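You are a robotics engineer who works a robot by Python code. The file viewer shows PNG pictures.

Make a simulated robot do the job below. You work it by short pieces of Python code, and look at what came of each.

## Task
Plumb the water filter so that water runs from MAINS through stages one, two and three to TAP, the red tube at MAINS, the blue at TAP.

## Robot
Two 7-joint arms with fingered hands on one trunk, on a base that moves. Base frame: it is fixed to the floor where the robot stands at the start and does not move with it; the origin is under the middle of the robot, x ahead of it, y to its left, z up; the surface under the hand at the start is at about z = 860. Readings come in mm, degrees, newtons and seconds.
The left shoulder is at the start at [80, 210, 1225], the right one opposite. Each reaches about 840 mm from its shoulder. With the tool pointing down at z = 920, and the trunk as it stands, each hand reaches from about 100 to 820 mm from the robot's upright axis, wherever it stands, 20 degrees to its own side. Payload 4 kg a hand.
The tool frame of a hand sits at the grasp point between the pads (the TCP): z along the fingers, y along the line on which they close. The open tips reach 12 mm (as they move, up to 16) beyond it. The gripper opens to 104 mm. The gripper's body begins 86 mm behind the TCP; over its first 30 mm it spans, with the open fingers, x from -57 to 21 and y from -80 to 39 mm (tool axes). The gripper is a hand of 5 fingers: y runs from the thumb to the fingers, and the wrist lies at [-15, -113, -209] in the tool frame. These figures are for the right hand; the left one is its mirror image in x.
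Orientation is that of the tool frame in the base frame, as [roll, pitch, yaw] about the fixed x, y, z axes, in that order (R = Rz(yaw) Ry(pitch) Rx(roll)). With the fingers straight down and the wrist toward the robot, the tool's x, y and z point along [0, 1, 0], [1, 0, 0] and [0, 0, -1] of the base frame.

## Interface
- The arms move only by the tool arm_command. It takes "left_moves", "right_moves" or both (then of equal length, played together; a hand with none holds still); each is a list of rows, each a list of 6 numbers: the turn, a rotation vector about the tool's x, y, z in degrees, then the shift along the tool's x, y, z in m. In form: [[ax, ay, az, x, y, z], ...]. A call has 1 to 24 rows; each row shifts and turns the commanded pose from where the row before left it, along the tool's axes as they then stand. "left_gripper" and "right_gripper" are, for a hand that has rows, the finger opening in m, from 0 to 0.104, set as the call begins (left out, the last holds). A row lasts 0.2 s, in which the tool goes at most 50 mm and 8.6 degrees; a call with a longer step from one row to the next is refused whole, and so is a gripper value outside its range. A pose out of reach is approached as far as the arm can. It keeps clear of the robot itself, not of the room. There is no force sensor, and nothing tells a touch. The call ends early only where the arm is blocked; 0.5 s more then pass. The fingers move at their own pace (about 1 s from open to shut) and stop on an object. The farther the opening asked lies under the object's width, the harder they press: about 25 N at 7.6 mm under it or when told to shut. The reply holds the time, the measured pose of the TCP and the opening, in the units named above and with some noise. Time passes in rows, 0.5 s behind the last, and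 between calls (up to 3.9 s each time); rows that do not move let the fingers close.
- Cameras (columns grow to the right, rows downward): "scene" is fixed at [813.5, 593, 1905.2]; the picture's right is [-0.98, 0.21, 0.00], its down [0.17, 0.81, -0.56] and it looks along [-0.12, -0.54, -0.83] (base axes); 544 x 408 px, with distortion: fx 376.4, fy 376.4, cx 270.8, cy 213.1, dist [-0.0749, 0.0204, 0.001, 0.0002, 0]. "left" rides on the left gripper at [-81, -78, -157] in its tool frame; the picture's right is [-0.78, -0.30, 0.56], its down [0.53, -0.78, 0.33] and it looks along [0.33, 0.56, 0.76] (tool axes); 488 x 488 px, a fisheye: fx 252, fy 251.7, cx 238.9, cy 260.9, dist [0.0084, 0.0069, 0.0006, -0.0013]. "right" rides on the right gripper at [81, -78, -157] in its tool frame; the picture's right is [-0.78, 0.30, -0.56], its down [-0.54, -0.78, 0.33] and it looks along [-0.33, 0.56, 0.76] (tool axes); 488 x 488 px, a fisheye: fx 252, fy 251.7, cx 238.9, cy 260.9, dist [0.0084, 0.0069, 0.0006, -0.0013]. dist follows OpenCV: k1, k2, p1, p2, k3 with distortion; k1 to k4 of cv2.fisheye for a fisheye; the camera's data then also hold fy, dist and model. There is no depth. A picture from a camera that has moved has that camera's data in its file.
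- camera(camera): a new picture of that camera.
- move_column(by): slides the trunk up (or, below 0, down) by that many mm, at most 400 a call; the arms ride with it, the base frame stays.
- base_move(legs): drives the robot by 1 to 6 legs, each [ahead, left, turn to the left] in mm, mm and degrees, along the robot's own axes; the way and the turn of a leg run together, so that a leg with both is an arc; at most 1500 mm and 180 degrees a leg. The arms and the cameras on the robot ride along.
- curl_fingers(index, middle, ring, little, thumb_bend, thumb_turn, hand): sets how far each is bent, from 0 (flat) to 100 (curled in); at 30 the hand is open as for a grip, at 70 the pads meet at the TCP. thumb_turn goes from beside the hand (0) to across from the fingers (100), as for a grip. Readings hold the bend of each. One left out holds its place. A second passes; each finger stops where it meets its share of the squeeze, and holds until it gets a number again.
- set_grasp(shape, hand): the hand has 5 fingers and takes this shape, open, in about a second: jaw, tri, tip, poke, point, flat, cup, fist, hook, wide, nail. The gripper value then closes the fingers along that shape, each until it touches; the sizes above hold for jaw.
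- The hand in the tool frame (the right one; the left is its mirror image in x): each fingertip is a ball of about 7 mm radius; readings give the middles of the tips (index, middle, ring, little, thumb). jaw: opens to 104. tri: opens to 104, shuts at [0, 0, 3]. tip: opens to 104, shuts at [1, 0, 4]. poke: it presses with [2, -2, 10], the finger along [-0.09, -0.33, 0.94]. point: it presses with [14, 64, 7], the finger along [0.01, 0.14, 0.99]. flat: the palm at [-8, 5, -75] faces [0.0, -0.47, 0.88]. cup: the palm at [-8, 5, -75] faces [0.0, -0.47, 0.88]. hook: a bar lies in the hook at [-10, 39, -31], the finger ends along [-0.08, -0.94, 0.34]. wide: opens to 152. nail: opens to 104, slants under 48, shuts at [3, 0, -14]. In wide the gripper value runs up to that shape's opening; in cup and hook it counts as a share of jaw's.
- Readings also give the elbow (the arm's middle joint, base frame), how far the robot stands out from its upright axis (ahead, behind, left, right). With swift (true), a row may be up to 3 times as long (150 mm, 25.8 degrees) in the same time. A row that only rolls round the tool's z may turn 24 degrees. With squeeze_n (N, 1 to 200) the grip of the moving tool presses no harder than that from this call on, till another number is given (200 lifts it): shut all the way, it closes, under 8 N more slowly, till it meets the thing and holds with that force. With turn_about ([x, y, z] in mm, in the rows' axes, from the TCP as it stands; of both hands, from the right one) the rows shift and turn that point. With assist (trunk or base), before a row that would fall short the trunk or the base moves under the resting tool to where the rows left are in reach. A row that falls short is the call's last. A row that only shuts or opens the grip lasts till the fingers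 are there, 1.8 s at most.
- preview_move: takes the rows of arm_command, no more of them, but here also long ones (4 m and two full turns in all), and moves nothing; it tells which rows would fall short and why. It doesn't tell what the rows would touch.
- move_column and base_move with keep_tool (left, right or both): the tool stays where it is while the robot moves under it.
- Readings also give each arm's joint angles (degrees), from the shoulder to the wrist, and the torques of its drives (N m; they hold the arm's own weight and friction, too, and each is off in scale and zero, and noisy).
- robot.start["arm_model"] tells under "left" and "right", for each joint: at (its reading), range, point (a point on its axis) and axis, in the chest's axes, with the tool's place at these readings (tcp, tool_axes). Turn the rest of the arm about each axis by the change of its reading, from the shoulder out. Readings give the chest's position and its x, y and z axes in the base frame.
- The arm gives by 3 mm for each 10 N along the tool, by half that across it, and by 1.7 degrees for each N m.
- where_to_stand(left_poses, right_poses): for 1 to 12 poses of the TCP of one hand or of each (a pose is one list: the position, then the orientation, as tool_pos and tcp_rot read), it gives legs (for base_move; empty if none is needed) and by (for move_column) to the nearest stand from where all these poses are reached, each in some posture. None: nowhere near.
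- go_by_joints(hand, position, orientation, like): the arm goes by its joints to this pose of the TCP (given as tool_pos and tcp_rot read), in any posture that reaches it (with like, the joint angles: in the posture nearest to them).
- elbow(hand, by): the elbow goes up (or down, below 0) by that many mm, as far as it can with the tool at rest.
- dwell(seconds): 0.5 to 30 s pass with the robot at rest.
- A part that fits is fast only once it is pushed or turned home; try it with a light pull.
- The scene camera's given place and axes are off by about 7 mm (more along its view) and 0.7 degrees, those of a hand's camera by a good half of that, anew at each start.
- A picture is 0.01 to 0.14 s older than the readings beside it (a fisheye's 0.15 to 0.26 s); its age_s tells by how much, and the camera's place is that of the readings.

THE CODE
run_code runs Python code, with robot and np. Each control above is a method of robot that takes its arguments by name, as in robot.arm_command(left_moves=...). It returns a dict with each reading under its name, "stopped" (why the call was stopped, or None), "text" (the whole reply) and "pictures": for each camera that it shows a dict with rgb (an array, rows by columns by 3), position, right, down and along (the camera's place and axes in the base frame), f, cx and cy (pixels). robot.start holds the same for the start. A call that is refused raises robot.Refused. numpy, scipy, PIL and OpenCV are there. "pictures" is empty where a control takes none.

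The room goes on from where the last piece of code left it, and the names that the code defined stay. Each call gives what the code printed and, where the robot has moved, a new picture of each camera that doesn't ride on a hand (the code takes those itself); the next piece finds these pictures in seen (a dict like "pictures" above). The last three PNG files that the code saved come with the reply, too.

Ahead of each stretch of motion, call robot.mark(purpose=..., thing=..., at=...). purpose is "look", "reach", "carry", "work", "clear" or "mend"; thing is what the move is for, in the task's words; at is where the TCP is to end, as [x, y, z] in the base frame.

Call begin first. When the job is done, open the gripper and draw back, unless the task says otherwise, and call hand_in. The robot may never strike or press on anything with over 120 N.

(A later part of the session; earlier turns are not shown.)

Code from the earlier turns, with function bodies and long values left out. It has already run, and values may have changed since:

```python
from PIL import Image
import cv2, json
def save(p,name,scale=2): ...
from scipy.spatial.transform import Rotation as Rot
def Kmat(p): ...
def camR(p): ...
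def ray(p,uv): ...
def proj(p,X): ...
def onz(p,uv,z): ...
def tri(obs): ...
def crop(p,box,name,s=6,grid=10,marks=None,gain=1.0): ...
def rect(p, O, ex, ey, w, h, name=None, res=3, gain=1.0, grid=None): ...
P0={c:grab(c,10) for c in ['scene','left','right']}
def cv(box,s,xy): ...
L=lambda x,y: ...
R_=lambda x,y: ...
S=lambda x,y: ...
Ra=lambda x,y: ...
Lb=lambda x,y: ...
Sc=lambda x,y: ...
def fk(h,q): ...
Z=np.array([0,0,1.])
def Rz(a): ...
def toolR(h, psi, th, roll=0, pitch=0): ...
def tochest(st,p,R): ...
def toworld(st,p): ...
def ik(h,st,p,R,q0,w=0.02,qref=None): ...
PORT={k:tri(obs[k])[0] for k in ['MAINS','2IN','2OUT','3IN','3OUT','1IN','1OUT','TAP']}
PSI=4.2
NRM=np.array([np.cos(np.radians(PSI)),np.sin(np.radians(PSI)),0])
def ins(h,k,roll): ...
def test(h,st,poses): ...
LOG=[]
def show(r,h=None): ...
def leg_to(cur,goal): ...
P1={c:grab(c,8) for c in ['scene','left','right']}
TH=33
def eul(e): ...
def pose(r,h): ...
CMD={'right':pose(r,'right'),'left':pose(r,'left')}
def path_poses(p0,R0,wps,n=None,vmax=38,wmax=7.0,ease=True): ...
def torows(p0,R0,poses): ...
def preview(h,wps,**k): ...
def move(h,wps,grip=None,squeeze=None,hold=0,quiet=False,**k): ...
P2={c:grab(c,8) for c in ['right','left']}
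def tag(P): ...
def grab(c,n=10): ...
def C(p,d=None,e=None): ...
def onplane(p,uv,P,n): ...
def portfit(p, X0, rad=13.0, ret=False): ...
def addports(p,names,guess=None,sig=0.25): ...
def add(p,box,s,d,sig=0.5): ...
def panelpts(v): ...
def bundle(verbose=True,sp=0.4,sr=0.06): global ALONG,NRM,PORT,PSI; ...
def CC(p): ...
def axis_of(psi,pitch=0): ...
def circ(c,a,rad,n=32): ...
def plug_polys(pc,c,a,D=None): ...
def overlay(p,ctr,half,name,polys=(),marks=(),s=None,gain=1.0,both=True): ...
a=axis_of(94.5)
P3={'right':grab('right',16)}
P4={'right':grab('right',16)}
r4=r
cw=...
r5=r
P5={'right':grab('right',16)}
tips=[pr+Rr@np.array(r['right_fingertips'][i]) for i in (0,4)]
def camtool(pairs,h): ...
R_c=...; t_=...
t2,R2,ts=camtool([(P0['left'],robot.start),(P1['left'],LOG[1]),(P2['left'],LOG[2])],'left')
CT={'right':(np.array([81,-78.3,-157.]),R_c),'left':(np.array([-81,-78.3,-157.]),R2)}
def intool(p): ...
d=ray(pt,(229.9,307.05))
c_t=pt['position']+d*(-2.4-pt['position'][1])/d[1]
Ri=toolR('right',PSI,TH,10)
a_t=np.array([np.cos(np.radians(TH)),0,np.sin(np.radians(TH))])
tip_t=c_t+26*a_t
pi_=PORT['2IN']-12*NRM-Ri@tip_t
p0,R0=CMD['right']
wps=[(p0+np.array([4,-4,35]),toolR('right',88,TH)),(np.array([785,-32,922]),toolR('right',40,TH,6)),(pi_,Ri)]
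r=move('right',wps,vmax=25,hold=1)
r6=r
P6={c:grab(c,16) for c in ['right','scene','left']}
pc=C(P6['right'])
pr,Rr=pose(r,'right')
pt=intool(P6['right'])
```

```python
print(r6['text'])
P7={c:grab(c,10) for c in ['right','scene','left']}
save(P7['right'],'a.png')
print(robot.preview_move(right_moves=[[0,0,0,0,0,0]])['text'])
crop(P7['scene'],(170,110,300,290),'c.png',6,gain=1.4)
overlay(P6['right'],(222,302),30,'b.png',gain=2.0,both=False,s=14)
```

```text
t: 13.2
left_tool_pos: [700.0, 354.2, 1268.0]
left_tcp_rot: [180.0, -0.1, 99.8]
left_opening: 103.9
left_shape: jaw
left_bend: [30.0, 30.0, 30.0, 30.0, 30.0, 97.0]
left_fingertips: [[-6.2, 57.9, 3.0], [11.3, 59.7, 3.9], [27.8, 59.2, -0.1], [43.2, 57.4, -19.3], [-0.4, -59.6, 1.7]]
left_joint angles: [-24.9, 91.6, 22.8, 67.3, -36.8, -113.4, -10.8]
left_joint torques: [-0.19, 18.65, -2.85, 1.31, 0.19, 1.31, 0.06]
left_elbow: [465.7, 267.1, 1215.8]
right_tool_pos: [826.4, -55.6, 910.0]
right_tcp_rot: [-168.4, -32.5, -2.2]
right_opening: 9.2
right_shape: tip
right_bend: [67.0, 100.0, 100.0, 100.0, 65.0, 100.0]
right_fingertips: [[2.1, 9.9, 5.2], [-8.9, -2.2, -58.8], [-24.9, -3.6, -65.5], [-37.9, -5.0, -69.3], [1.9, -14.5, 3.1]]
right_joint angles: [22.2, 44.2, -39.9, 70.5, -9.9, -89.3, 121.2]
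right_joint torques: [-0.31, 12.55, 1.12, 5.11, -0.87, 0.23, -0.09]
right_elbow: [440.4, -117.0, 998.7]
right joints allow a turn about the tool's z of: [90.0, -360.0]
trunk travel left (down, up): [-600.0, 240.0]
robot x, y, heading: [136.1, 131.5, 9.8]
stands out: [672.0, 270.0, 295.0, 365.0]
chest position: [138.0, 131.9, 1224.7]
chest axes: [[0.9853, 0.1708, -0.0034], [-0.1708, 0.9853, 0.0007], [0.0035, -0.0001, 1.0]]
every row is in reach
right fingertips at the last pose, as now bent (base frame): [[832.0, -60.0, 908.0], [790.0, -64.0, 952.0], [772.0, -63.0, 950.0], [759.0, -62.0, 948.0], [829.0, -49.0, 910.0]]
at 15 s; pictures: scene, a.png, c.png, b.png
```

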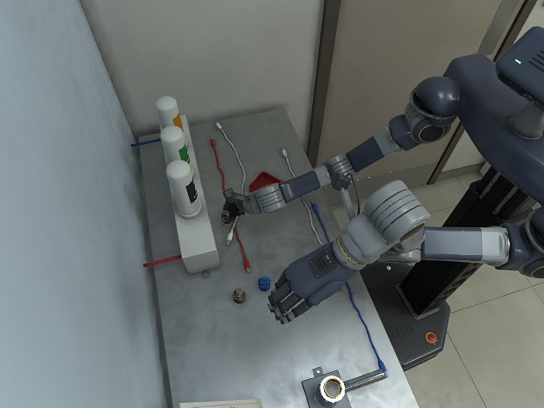

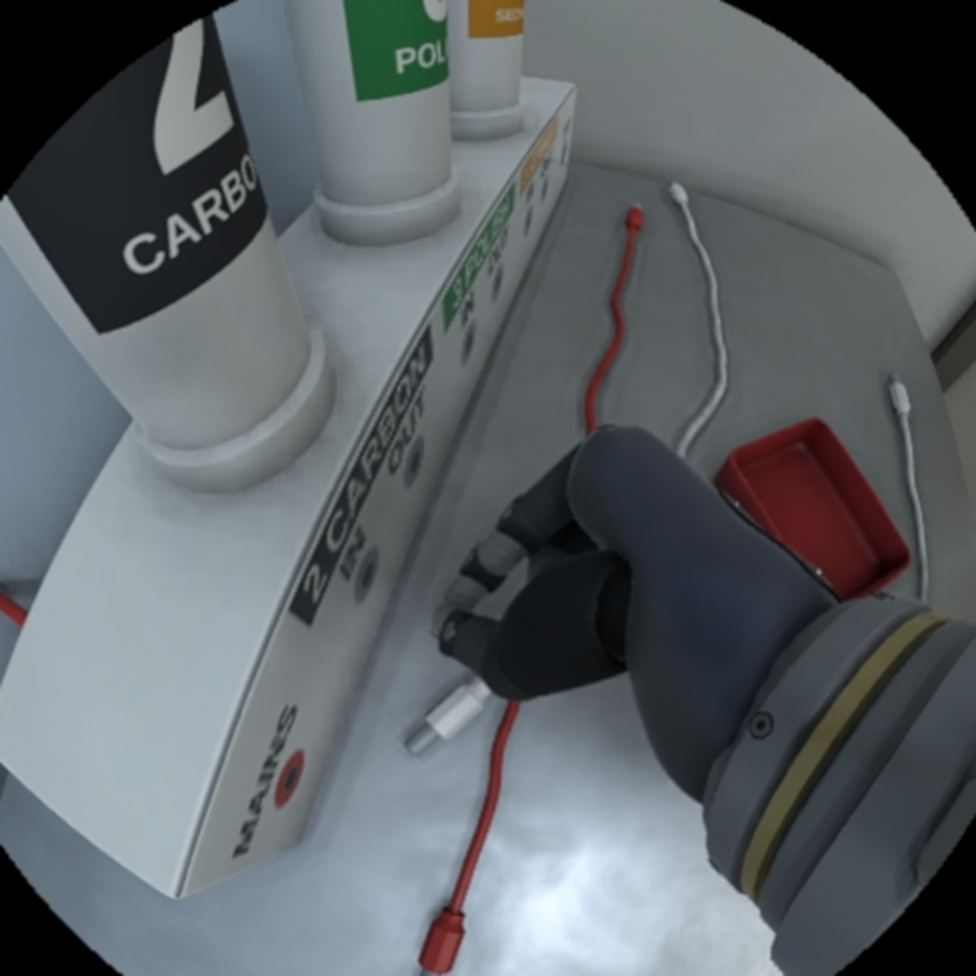

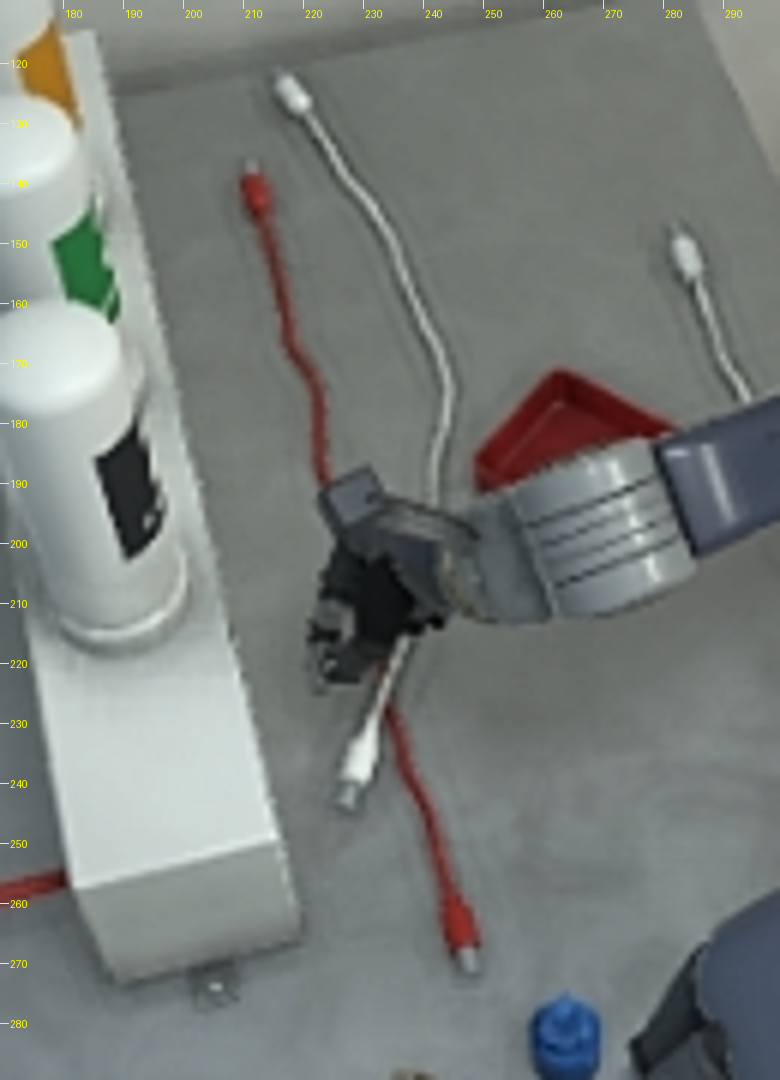

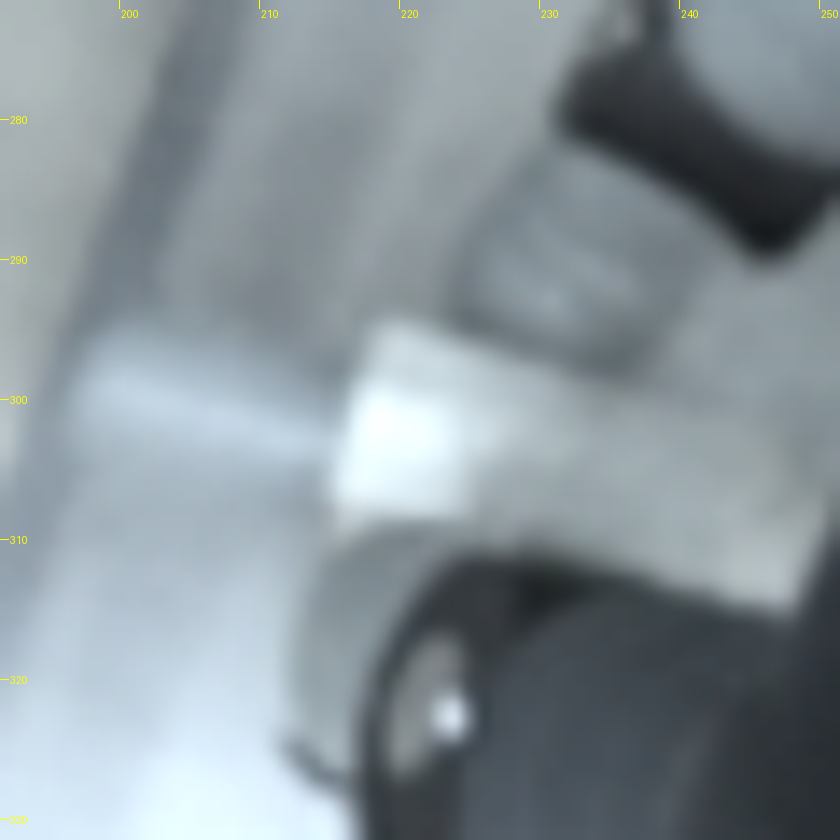

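```python
p=P7['right']
im=addports(p,['MAINS','2IN','2OUT','3IN','3OUT'],{'MAINS':(144.5,389.5),'2IN':(183.3,287),'2OUT':(206.5,231),'3IN':(233.5,171),'3OUT':(248.5,143)},sig=0.35)
Image.fromarray(np.clip(im*2,0,255).astype(np.uint8)).resize((im.shape[1]*2,im.shape[0]*2)).save('c.png')
add(p,(0,0),2,{'cTLf':(180,898),'cBLf':(300,841),'redL':(443,943),'redR':(635,216),'cTRf':(576,83)},0.8)
for q_ in (P4['right'],P5['right']): addports(q_,['MAINS','2IN','2OUT','3IN'])
bundle(2,sp=0.7,sr=0.12)
pc=CC(p)
cw=onz(pc,(226.5,356),867.4);tp=onz(pc,(204.5,373),867.4);print(cw,tp,np.degrees(np.arctan2(*(tp-cw)[[1,0]])))
psi=np.degrees(np.arctan2(*(tp-cw)[[1,0]]))
overlay(pc,proj(pc,cw),35,'a.png',plug_polys(pc,cw,axis_of(psi)),gain=1.2)
import time
for i in range(3):
    t0=time.time();q_=robot.camera(camera='right');print(q_['taken'],q_['text'],time.time()-t0)
```

```text
MAINS [144.9, 389.06] [1.89, -2.33]
2IN [183.4, 287.05] [1.58, -2.63]
2OUT [207.07, 231.06] [1.11, -1.72]
3IN [234.03, 171.05] [0.52, -1.41]
3OUT [248.49, 140.74] [0.24, -1.19]
MAINS [267.03, 174.1] [-0.38, -0.6]
2IN [353.84, 198.66] [-0.53, -0.5]
2OUT [403.42, 216.16] [-0.59, -0.55]
3IN [459.42, 239.61] [-0.7, -0.47]
MAINS [266.97, 174.7] [1.37, 1.44]
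2IN [353.69, 199.07] [0.76, 1.37]
2OUT [403.38, 216.62] [0.42, 1.24]
3IN [459.43, 240.06] [-0.18, 1.04]
cost 63.738367108918524 n 161
scene [2.28, -0.99, -2.01, -0.19, -0.07, -0.25] [3.81, 3.6, 4.28, 0.17, 0.19, 0.22]
left [1.88, -1.58, 1.13, 0.16, 0.19, 0.23] [1.56, 1.62, 2.05, 0.17, 0.17, 0.14]
right [3.19, 0.47, -5.09, -0.3, 0.22, -0.03] [0.55, 0.84, 1.49, 0.12, 0.1, 0.12]
panel [860.53, 33.54, 910.64, 4.31, 86.94, 55.96, 78.9] [0.84, 0.63, 1.78, 0.15, 0.28, 0.19, 0.25]
cBLf [860.2  71.8 860.7] [1.1 0.8 2.1]
cTLb [956.5  79.8 969.2] [1.3 0.9 1.9]
cTLf [858.8  71.9 969.3] [0.9 0.7 1.7]
cTRb [ 999.8 -496.7  969.3] [4.3 3.1 3.9]
cTRf [ 901.  -498.3  972.1] [1.8 1.9 2.4]
pipeR [1079.5   50.1  910.4] [1.9 1.2 2.5]
redL [780.3  86.7 869.6] [0.9 0.8 2. ]
redR [ 821.2 -444.1  870.7] [1.6 1.8 2.7]
w1L [740.2  20.  872.4] [0.9 0.6 2.3]
w1R [ 779.1 -510.2  874. ] [2.4 2.5 3.9]
left [ 516.5   42.7 1425.8] [0.17, -0.14, -0.14, -0.0, -0.01, -0.01] rms 0.23 worst w1L 0.71
right [ 406.6 -258.1 1392.9] [-0.27, -0.23, -0.05, -0.05, 0.06, -0.03] rms 0.2 worst cBLf 0.58
right [ 580.3  -53.8 1391.8] [0.24, 0.22, 0.03, 0.01, -0.04, 0.07] rms 0.18 worst cTLb 0.55
left [ 637.8  261.8 1424.7] [-0.1, -0.05, 0.08, -0.01, 0.02, -0.05] rms 0.21 worst cBLf 0.58
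right [ 665.6  -32.6 1101. ] [0.79, 0.07, -0.83, 0.06, 0.02, 0.02] rms 0.28 worst cBLf 0.9
scene [ 813.5  593.  1905.2] [-0.0, 0.0, 0.0, 0.0, 0.0, 0.0] rms 0.37 worst cBLf 0.84
right [ 663.6   -4.3 1049.5] [-0.2, -0.46, 0.01, -0.06, -0.0, 0.02] rms 0.26 worst cTLb 0.6
right [ 804.6  -10.2 1096.7] [-0.08, 0.37, 0.37, 0.08, 0.02, -0.1] rms 0.37 worst redL 0.88
right [ 664.9   -3.4 1048.1] [-0.23, -0.54, -0.28, -0.06, 0.04, -0.04] rms 0.04 worst MAINS 0.07
right [ 665.4   -5.7 1047.6] [-0.28, 0.77, 0.79, 0.04, -0.06, 0.04] rms 0.08 worst MAINS 0.16
[816.7 -17.7 867.4] [829.1   4.7 867.4] 61.032942777613556
 taken 1.0108606815338135
 taken 0.5751800537109375
 taken 0.5003156661987305
at 15 s; pictures: c.png, a.png
```

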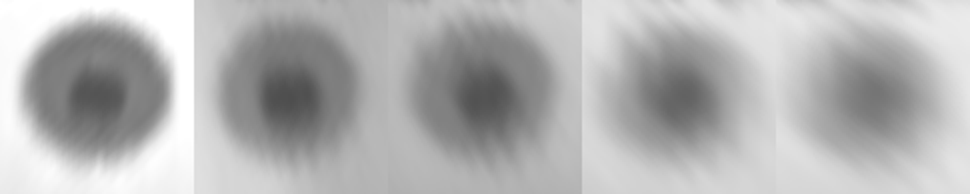

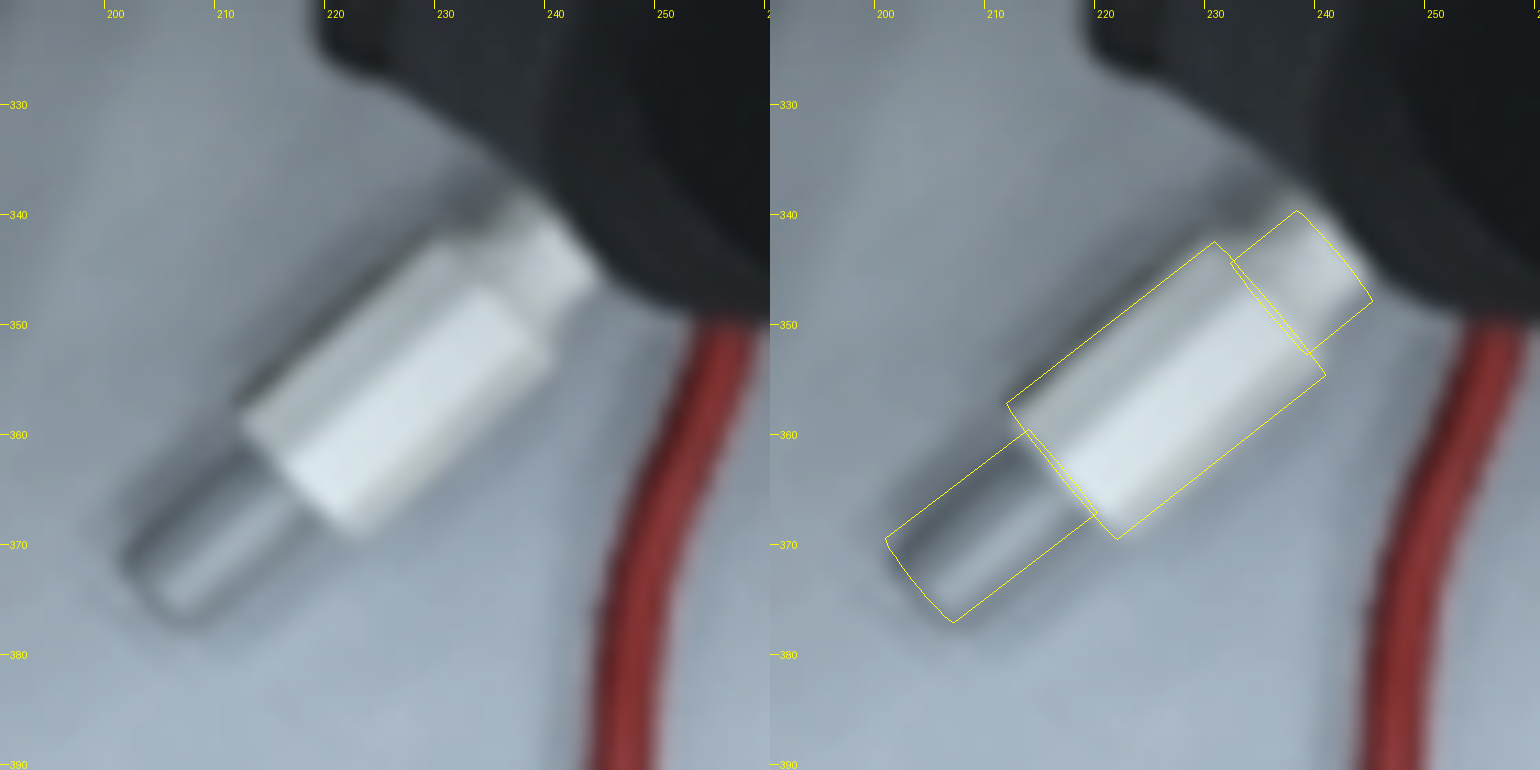

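```python
def sync(h,r_=None): CMD[h]=pose(r_ or LOG[-1],h)
sync('right',r6)
psi=62.5;a=axis_of(psi);Rg=toolR('right',psi,TH,-2)
cw=np.array([816.8,-17.6,867.4])
TIPMID=np.array([1.2,-1.2,4.0])   # middle of the two tips when they hold a plug
def grasp_tcp(h,c,a,Rg,dz):
    tm=TIPMID*([1,1,1] if h=='right' else [-1,1,1])
    return c-1.0*a+Z*dz-Rg@tm
pg=grasp_tcp('right',cw,a,Rg,4)
robot.mark(purpose='mend',thing='white tube end that slipped',at=pg.tolist())
wps=[(pg+np.array([0,-8,26]),toolR('right',55,TH,0)),(pg,Rg)]
r=move('right',wps,grip=27,vmax=14);r8=r
print(r['right_joint torques'])
P8={'right':grab('right',6)};p=P8['right'];pc=C(p)
pr,Rr=pose(r,'right');tips=[pr+Rr@np.array(r['right_fingertips'][i]) for i in (0,4)];print(tips)
overlay(pc,(228,302),40,'a.png',plug_polys(pc,cw,a),proj(pc,tips),gain=1.3)
save(p,'b.png')
```

```text
t 18.1 pos [816.  -23.  875.6] err [ 0.2 -1.2  1.5] roterr [0.09, 0.13, 0.1] open 26.5
 tips [0.7, 20.1, 4.4] [-0.5, -20.3, 3.6] q [46.7, 35.4, -54.1, 78.2, 19.5, -50.6, 57.5] elbow [373.4, -173.8, 976.6] chest [136.8, 132.0, 1224.6]
[-1.1, 9.59, 1.53, 4.79, -0.12, 0.59, -0.21]
[array([835.3, -29.6, 872.9]), array([798.8, -12.3, 871.7])]
at 18 s; pictures: scene, a.png, b.png
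```

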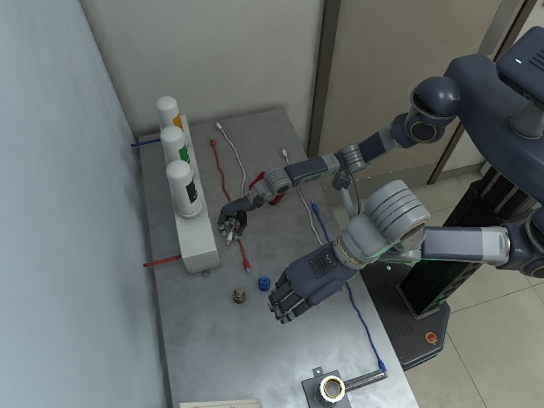

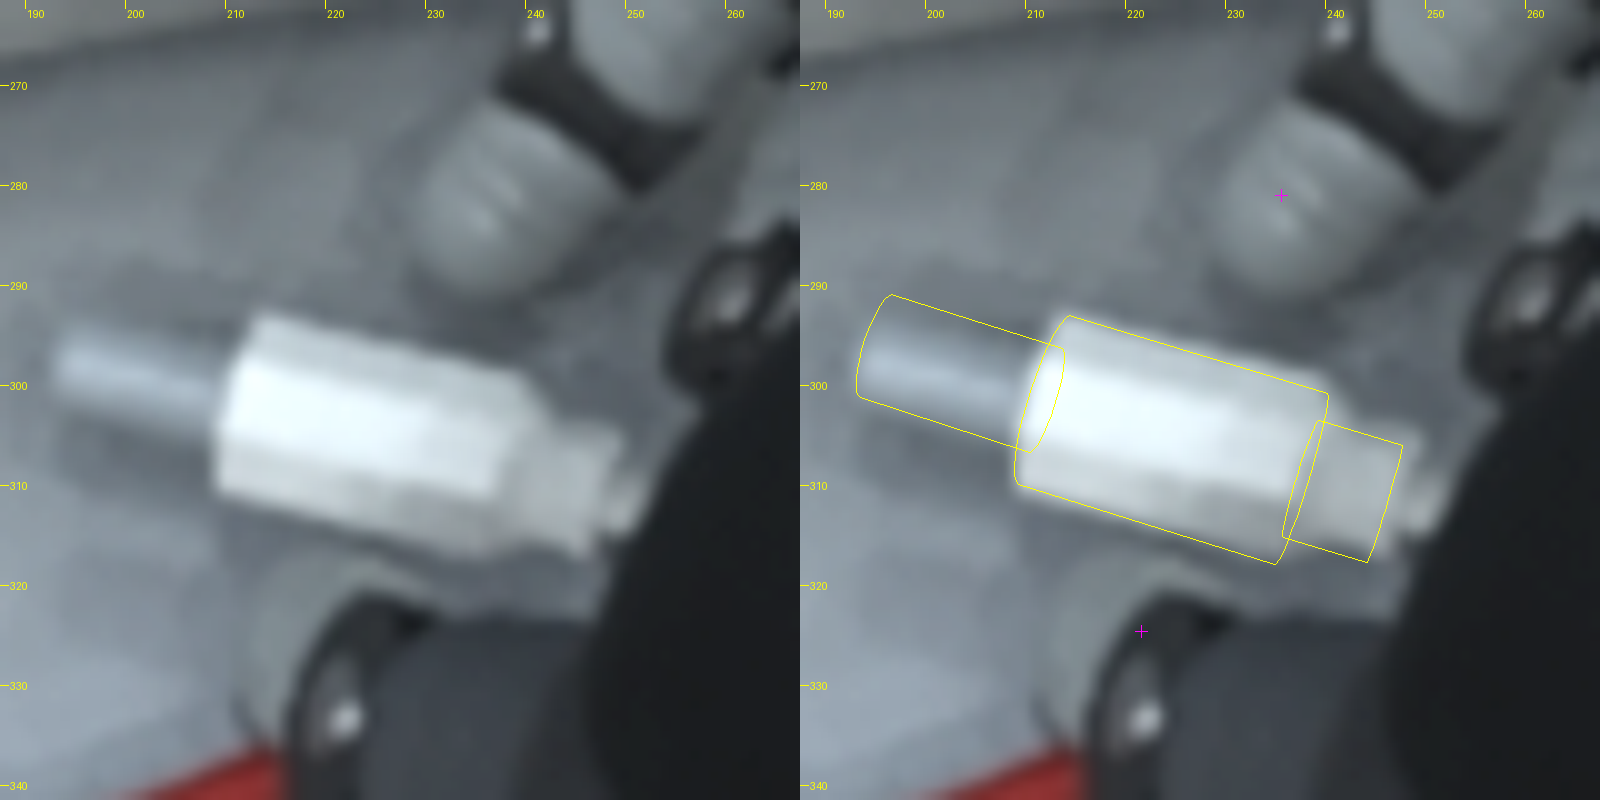

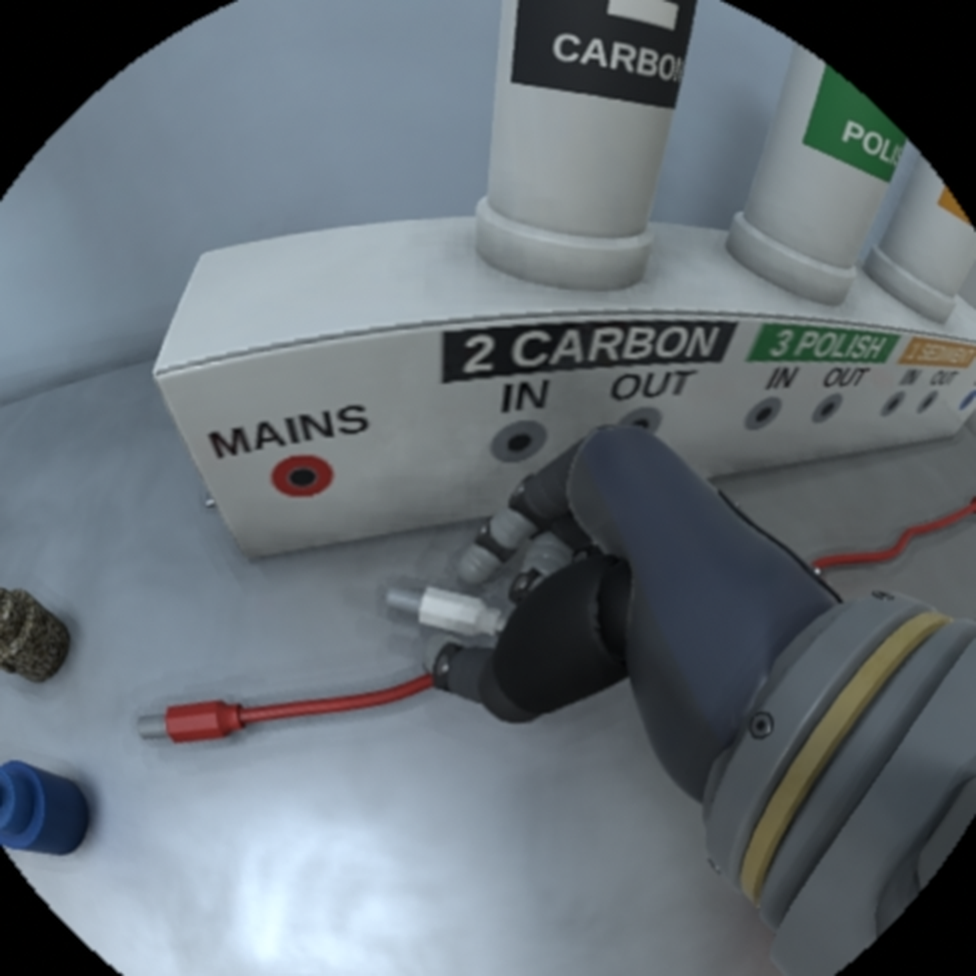

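```python
from scipy.ndimage import gaussian_filter, distance_transform_edt, binary_dilation
from matplotlib.path import Path as MPath
```

```text
Traceback (most recent call last):
  File "code23", line 3, in <module>
    from matplotlib.path import Path as MPath
ModuleNotFoundError: No module named 'matplotlib'
at 18 s; pictures: none, as the robot has not moved
```

```python
from scipy.ndimage import gaussian_filter, distance_transform_edt, binary_dilation
GEO=dict(W=14.,Lb=22.,Ls=15.,Ds=9.,Lc=7.,Dc=10.,blur=0.9)
def plugR(yaw,pitch,roll): return Rot.from_euler('ZYX',[yaw,-pitch,roll],degrees=True).as_matrix()
def render_basis(o,D,c,Rp,G):
    o=Rp.T@(o-c);d=D@Rp;n=len(d)
    best=np.full(n,np.inf);lab=np.zeros(n,int)
    def slab(x0,x1):
        dx=np.where(np.abs(d[:,0])<1e-9,1e-9,d[:,0]);t0=(x0-o[0])/dx;t1=(x1-o[0])/dx
        return np.minimum(t0,t1),np.maximum(t0,t1)
    h=G['Lb']/2
    tin,tout=slab(-h,h);l=np.full(n,9)
    for k in range(8):
        nn=np.array([0,np.cos(k*np.pi/4),np.sin(k*np.pi/4)]);dn=d@nn;dn=np.where(np.abs(dn)<1e-9,1e-9,dn);t=(G['W']/2-o@nn)/dn
        e=(dn<0)&(t>tin);tin=np.where(e,t,tin);l=np.where(e,k+1,l);tout=np.where(dn>0,np.minimum(tout,t),tout)
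    hit=tin<tout;best[hit]=tin[hit];lab[hit]=l[hit]
    for (x0,x1,rad,lb) in [(h,h+G['Ls'],G['Ds']/2,10),(-h-G['Lc'],-h,G['Dc']/2,12),(-h-G['Lc']-9,-h-G['Lc'],3.2,14)]:
        A=d[:,1]**2+d[:,2]**2;B=d[:,1]*o[1]+d[:,2]*o[2];Cc=o[1]**2+o[2]**2-rad**2;disc=B*B-A*Cc
        s=np.sqrt(np.maximum(disc,0));t0=(-B-s)/A;t1=(-B+s)/A;a0,a1=slab(x0,x1)
        tin=np.maximum(t0,a0);hit=(disc>0)&(tin<np.minimum(t1,a1))&(tin<best)
        best[hit]=tin[hit];lab[hit]=np.where(t0>a0,lb,lb+1)[hit]
    P=o+d*np.where(np.isfinite(best),best,0)[:,None]
    v=o[1:]/np.linalg.norm(o[1:]);lat=P[:,1]*v[1]-P[:,2]*v[0]
    return lab,P[:,0],lat
def fitplug(pc,c0,ang0,free=('u','v','yaw','pitch','roll'),occl=None,G=None,prior=None,out=None,gain=1.5,ss=3,Rw=np.eye(3),verbose=True):
    """c0 centre, ang0 (yaw,pitch,roll) in a frame Rw; u,v shift across the ray, w along it"""
    G=dict(G or GEO);c0=np.array(c0,float);o=pc['position']
    Rp0=Rw@plugR(*ang0);pl=plug_polys(pc,c0,Rp0[:,0]);allp=np.vstack(pl)
    x0,y0=np.floor(allp.min(0)).astype(int)-8;x1,y1=np.ceil(allp.max(0)).astype(int)+9
    x0=max(x0,0);y0=max(y0,0);x1=min(x1,488);y1=min(y1,488)
    w,h=x1-x0,y1-y0
    gx=x0+(np.arange(w*ss)+.5)/ss-.5;gy=y0+(np.arange(h*ss)+.5)/ss-.5
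    D=ray(pc,np.stack(np.meshgrid(gx,gy),-1).reshape(-1,2))
    I=pc['rgb'][y0:y1,x0:x1].astype(float)
    m=np.zeros((h,w),np.uint8)
    for q in pl: cv2.fillPoly(m,[np.round(q-[x0,y0]).astype(np.int32)],1)
    M=distance_transform_edt(m==0)<=4.5
    if occl is not None:
        oc=np.zeros((h,w),np.uint8)
        for q in occl: cv2.fillPoly(oc,[np.round(np.array(q)-[x0,y0]).astype(np.int32)],1)
        M&=oc==0
    YY,XX=np.mgrid[0:h,0:w]
    cs=[(x,y) for x in range(0,w+8,9) for y in range(0,h+8,9)]
    RB=np.array([np.exp(-((XX-x)**2+(YY-y)**2)/(2*7.**2)) for x,y in cs]);RB=RB[RB[:,M].max(1)>0.35];RB/=RB.sum(0)+1e-6
    wv=(c0-o)/np.linalg.norm(c0-o);uv_=Rp0[:,0]-wv*(Rp0[:,0]@wv);uv_/=np.linalg.norm(uv_);vv=np.cross(wv,uv_)
    base=dict(u=0,v=0,w=0,yaw=ang0[0],pitch=ang0[1],roll=ang0[2],**G)
    step=dict(u=.15,v=.15,w=1.,yaw=.6,pitch=1.,roll=2.,W=.2,Lb=.2,Ls=.3,Ds=.3,Lc=.3,Dc=.3,blur=.05)
    def model(x,full=False):
        s=dict(base);s.update(zip(free,x))
        c=c0+s['u']*uv_+s['v']*vv+s['w']*wv;Rp=Rw@plugR(s['yaw'],s['pitch'],s['roll'])
        lab,ax,lat=render_basis(o,D,c,Rp,s);B=[]
        for k in range(1,9):
            mk=lab==k
            if mk.any(): B+=[mk*1.,mk*ax/11,mk*(ax/11)**2,mk*(ax/11)**3]
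        for k in (9,11,13): B.append((lab==k)*1.)
        mk=lab==10;t=lat/(s['Ds']/2);xx=(ax-s['Lb']/2)/s['Ls']
        for j in np.linspace(-1,1,6): hb=mk*np.clip(1-np.abs(t-j)/.4,0,1);B+=[hb]
        B+=[mk*xx,mk*xx*t]
        mk=lab==12;t=lat/5;B+=[mk*1.,mk*t,mk*t*t,mk*(ax+14)/4]
        mk=lab>=14;B+=[mk*1.,mk*lat/3]
        B.append((lab>0)*1.)
        B=np.array(B,np.float32).reshape(-1,h*ss,w*ss)
        B=np.array([cv2.GaussianBlur(b,(0,0),s['blur']*ss)[ss//2::ss,ss//2::ss] for b in B])
        al=B[-1];halo=cv2.GaussianBlur(al,(0,0),2.5)
        A=np.concatenate([B[:-1],RB*(1-al),[halo*(1-al),halo*(1-al)*(XX-w/2)/w,halo*(1-al)*(YY-h/2)/h]])
        Am=A[:,M].T.astype(float);Y=I[M]
        co=np.linalg.solve(Am.T@Am+1e-3*np.eye(len(A)),Am.T@Y)
        res=(Am@co-Y)
        if full: return c,Rp,s,np.tensordot(A,co,(0,0)),res
        return res.ravel()
    x=np.array([base[k] for k in free],float);st=np.array([step[k] for k in free])
    lam=np.array([0 if not prior or k not in prior else 1/prior[k] for k in free]);xp=x.copy()
    for it in range(10):
        r0=model(x);J=np.array([(model(x+st[i]*np.eye(len(x))[i])-model(x-st[i]*np.eye(len(x))[i]))/2 for i in range(len(x))]).T
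        sg=1.4826*np.median(np.abs(r0))+1e-3;wt=1/(1+(r0/(3*sg))**2)
        k=1/(sg**2*12)   # pixels are correlated
        H=k*J.T@(J*wt[:,None])+np.diag((lam*st)**2)+1e-3*np.eye(len(x));g=k*J.T@(wt*r0)+lam**2*st*(x-xp)
        dx=np.clip(-np.linalg.solve(H,g),-5,5);x=x+dx*st
        if np.abs(dx).max()<0.06: break
    c,Rp,s,syn,res=model(x,True);sd=np.sqrt(np.diag(np.linalg.inv(H)))*st
    if verbose: print(' fit',{k:(round(float(v),2),round(float(e),2)) for k,v,e in zip(free,x,sd)},'rms %.2f'%res.std(),'it',it,'c',c)
    vis=np.hstack([I,np.where(M[...,None],syn,I*0.5),np.where(M[...,None],80+3*(syn-I),0)])
    vis=cv2.resize(np.clip(vis*gain,0,255).astype(np.uint8),None,fx=7,fy=7,interpolation=cv2.INTER_CUBIC)
    if out is not None: out.append(vis)
    return c,Rp,s
def stack(ims,name):
    W=max(i.shape[1] for i in ims);Image.fromarray(np.vstack([np.pad(i,((0,4),(0,W-i.shape[1]),(0,0))) for i in ims])).save(name)
THENAR=[(262,286),(252,308),(246,322),(243,345),(300,345),(300,286)]
OPEN_OCC=[THENAR,[(205,322),(222,317),(246,321),(246,350),(205,350)]]
t0=time.time();out=[]
allf=('u','v','yaw','pitch','roll','W','Lb','Ls','Ds','blur')
for q_ in (P3['right'],P4['right']):
    pc=CC(q_);c0=onz(pc,{id(P3['right']):(230.4,302.7),id(P4['right']):(230.7,304.6)}[id(q_)],867.4)
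    fitplug(pc,c0,(94.5,0,0),allf,OPEN_OCC,out=out)
pc=CC(P7['right']);fitplug(pc,cw,(62.5,0,10),allf,[[(218,320),(230,336),(248,353),(270,353),(270,320)]],out=out)
pc=C(P8['right']);fitplug(pc,cw,(62.5,0,10),allf,[THENAR,[(208,320),(222,315),(246,320),(246,350),(205,350)]],out=out)
stack(out,'a.png');print(time.time()-t0)
```

```text
fit {'u': (-0.28, 0.09), 'v': (-0.06, 0.05), 'yaw': (94.74, 0.25), 'pitch': (1.56, 0.48), 'roll': (-20.53, 0.46), 'W': (14.54, 0.08), 'Lb': (22.23, 0.14), 'Ls': (14.64, 0.15), 'Ds': (10.79, 0.4), 'blur': (0.86, 0.03)} rms 2.92 it 9 c [742.4  20.5 867.3]
 fit {'u': (-0.22, 0.08), 'v': (-0.1, 0.05), 'yaw': (94.61, 0.25), 'pitch': (0.33, 0.49), 'roll': (-18.91, 0.45), 'W': (15.03, 0.09), 'Lb': (22.06, 0.13), 'Ls': (14.94, 0.18), 'Ds': (9.46, 0.46), 'blur': (0.86, 0.03)} rms 2.71 it 9 c [742.3  20.4 867.3]
 fit {'u': (-0.34, 0.09), 'v': (0.03, 0.05), 'yaw': (65.12, 0.21), 'pitch': (0.23, 0.98), 'roll': (29.35, 0.5), 'W': (13.38, 0.1), 'Lb': (22.97, 0.12), 'Ls': (14.4, 0.18), 'Ds': (9.32, 0.36), 'blur': (0.82, 0.03)} rms 2.61 it 9 c [816.7 -17.9 867.4]
 fit {'u': (-0.53, 0.05), 'v': (0.22, 0.05), 'yaw': (64.91, 0.22), 'pitch': (-1.8, 0.42), 'roll': (23.4, 0.46), 'W': (15.07, 0.09), 'Lb': (23.32, 0.1), 'Ls': (15.25, 0.12), 'Ds': (8.01, 0.35), 'blur': (0.9, 0.02)} rms 2.75 it 9 c [816.8 -18.2 867.4]
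21.309619188308716
at 18 s; pictures: a.png
```

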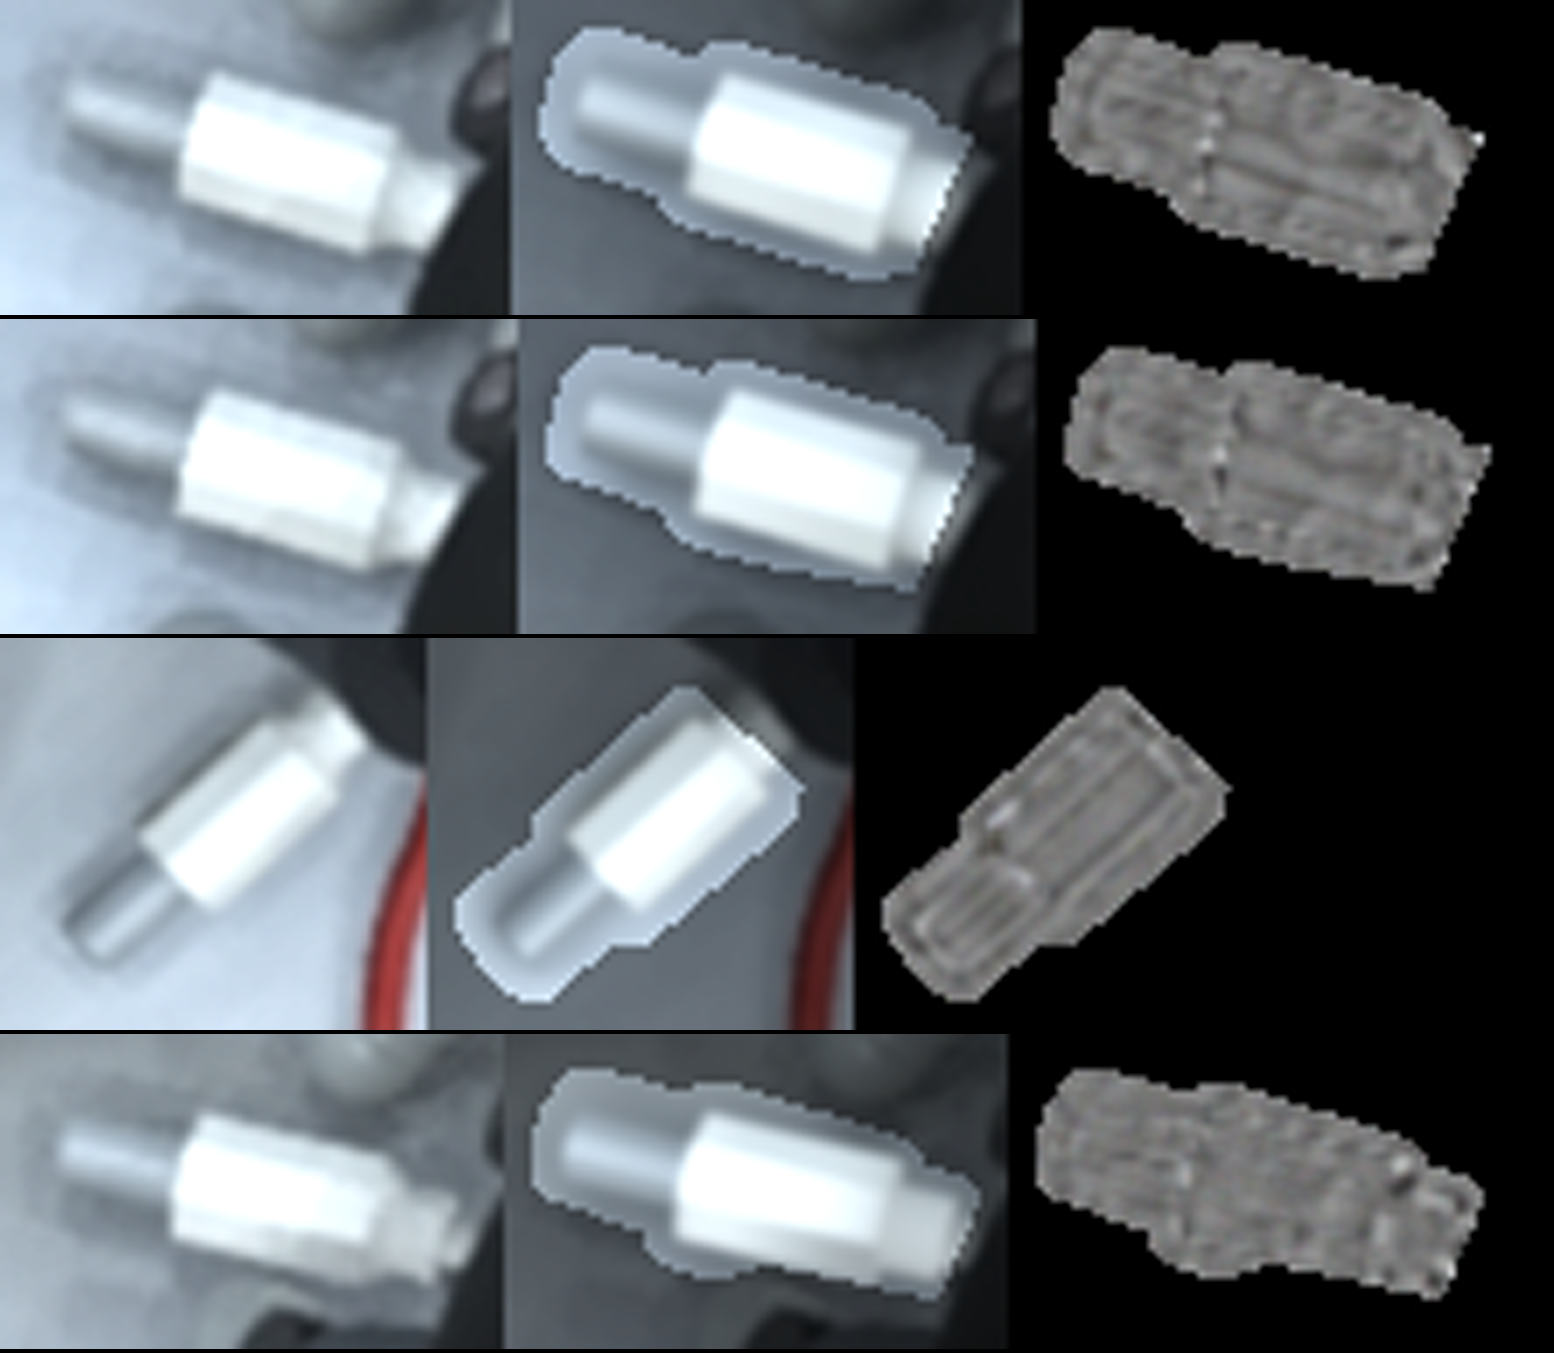

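```python
import inspect
NF=6
def render_basis(o,D,c,Rp,G):
    o=Rp.T@(o-c);d=D@Rp;n=len(d)
    best=np.full(n,np.inf);lab=np.zeros(n,int)
    def slab(x0,x1):
        dx=np.where(np.abs(d[:,0])<1e-9,1e-9,d[:,0]);t0=(x0-o[0])/dx;t1=(x1-o[0])/dx
        return np.minimum(t0,t1),np.maximum(t0,t1)
    h=G['Lb']/2
    tin,tout=slab(-h,h);l=np.full(n,9)
    for k in range(NF):
        nn=np.array([0,np.cos(k*2*np.pi/NF),np.sin(k*2*np.pi/NF)]);dn=d@nn;dn=np.where(np.abs(dn)<1e-9,1e-9,dn);t=(G['W']/2-o@nn)/dn
        e=(dn<0)&(t>tin);tin=np.where(e,t,tin);l=np.where(e,k+1,l);tout=np.where(dn>0,np.minimum(tout,t),tout)
    hit=tin<tout;best[hit]=tin[hit];lab[hit]=l[hit]
    for (x0,x1,rad,lb) in [(h,h+G['Ls'],G['Ds']/2,10),(-h-G['Lc'],-h,G['Dc']/2,12),(-h-G['Lc']-9,-h-G['Lc'],3.2,14)]:
        A=d[:,1]**2+d[:,2]**2;B=d[:,1]*o[1]+d[:,2]*o[2];Cc=o[1]**2+o[2]**2-rad**2;disc=B*B-A*Cc
        s=np.sqrt(np.maximum(disc,0));t0=(-B-s)/A;t1=(-B+s)/A;a0,a1=slab(x0,x1)
        tin=np.maximum(t0,a0);hit=(disc>0)&(tin<np.minimum(t1,a1))&(tin<best)
        best[hit]=tin[hit];lab[hit]=np.where(t0>a0,lb,lb+1)[hit]
    P=o+d*np.where(np.isfinite(best),best,0)[:,None]
    v=o[1:]/np.linalg.norm(o[1:]);lat=P[:,1]*v[1]-P[:,2]*v[0]
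    return lab,P[:,0],lat
out=[];GEO['W']=13.5
allf=('u','v','yaw','pitch','roll','W','Lb','Ls','Ds','Dc','blur')
for q_ in (P3['right'],P4['right']):
    pc=CC(q_);c0=onz(pc,{id(P3['right']):(230.4,302.7),id(P4['right']):(230.7,304.6)}[id(q_)],867.4)
    fitplug(pc,c0,(94.5,0,0),allf,OPEN_OCC,out=out,gain=1.1)
pc=CC(P7['right']);fitplug(pc,cw,(64.5,0,0),allf,[[(218,320),(230,336),(248,353),(270,353),(270,320)]],out=out,gain=1.1)
pc=C(P8['right']);fitplug(pc,cw,(64.5,0,0),allf,[THENAR,[(208,320),(222,315),(246,320),(246,350),(205,350)]],out=out,gain=1.1)
pc=CC(P7['right']);fitplug(pc,onz(pc,(221.5,471),867.4),(94.5,0,0),allf,None,out=out,gain=1.3)
pc=CC(P3['right']);fitplug(pc,onz(pc,(181,242),867.4),(94.5,0,0),allf,None,out=out,gain=1.3)
stack(out,'a.png')
```

```text
fit {'u': (-0.33, 0.07), 'v': (0.01, 0.05), 'yaw': (94.94, 0.36), 'pitch': (1.46, 0.66), 'roll': (9.98, 0.57), 'W': (12.33, 0.1), 'Lb': (22.53, 0.11), 'Ls': (14.7, 0.17), 'Ds': (10.07, 0.39), 'Dc': (8.02, 0.46), 'blur': (0.77, 0.04)} rms 3.30 it 9 c [742.5  20.5 867.4]
 fit {'u': (-0.17, 0.06), 'v': (0.16, 0.04), 'yaw': (95.05, 0.23), 'pitch': (1.61, 0.38), 'roll': (9.96, 0.51), 'W': (12.54, 0.08), 'Lb': (22.48, 0.1), 'Ls': (14.56, 0.16), 'Ds': (9.92, 0.35), 'Dc': (8.16, 0.43), 'blur': (0.76, 0.03)} rms 3.05 it 9 c [742.5  20.5 867.4]
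 fit {'u': (-0.13, 0.06), 'v': (0.3, 0.04), 'yaw': (65.14, 0.2), 'pitch': (0.82, 0.66), 'roll': (7.15, 0.48), 'W': (11.84, 0.08), 'Lb': (22.61, 0.11), 'Ls': (14.45, 0.15), 'Ds': (8.86, 0.28), 'Dc': (7.02, 0.54), 'blur': (0.75, 0.03)} rms 2.54 it 9 c [817.  -17.8 867.4]
 fit {'u': (-0.35, 0.08), 'v': (0.46, 0.04), 'yaw': (66.56, 0.41), 'pitch': (0.02, 0.78), 'roll': (7.97, 0.47), 'W': (12.75, 0.07), 'Lb': (23.47, 0.12), 'Ls': (14.75, 0.16), 'Ds': (8.12, 0.53), 'Dc': (10.36, 0.32), 'blur': (0.81, 0.03)} rms 3.51 it 9 c [817.  -18.1 867.6]
 fit {'u': (1.68, 0.12), 'v': (0.69, 0.06), 'yaw': (93.67, 0.21), 'pitch': (10.39, 1.37), 'roll': (-0.06, 0.52), 'W': (13.03, 0.12), 'Lb': (21.47, 0.18), 'Ls': (6.13, 8.52), 'Ds': (6.12, 0.76), 'Dc': (9.62, 0.26), 'blur': (0.94, 0.05)} rms 6.53 it 9 c [780.6  88.2 868. ]
 fit {'u': (-0.28, 0.08), 'v': (0.15, 0.08), 'yaw': (94.73, 0.62), 'pitch': (0.95, 0.95), 'roll': (12.65, 0.98), 'W': (12.15, 0.17), 'Lb': (22.57, 0.21), 'Ls': (14.78, 0.41), 'Ds': (8.64, 0.76), 'Dc': (9.34, 0.3), 'blur': (1.36, 0.05)} rms 3.13 it 9 c [781.8  87.9 867.4]
at 18 s; pictures: a.png
```

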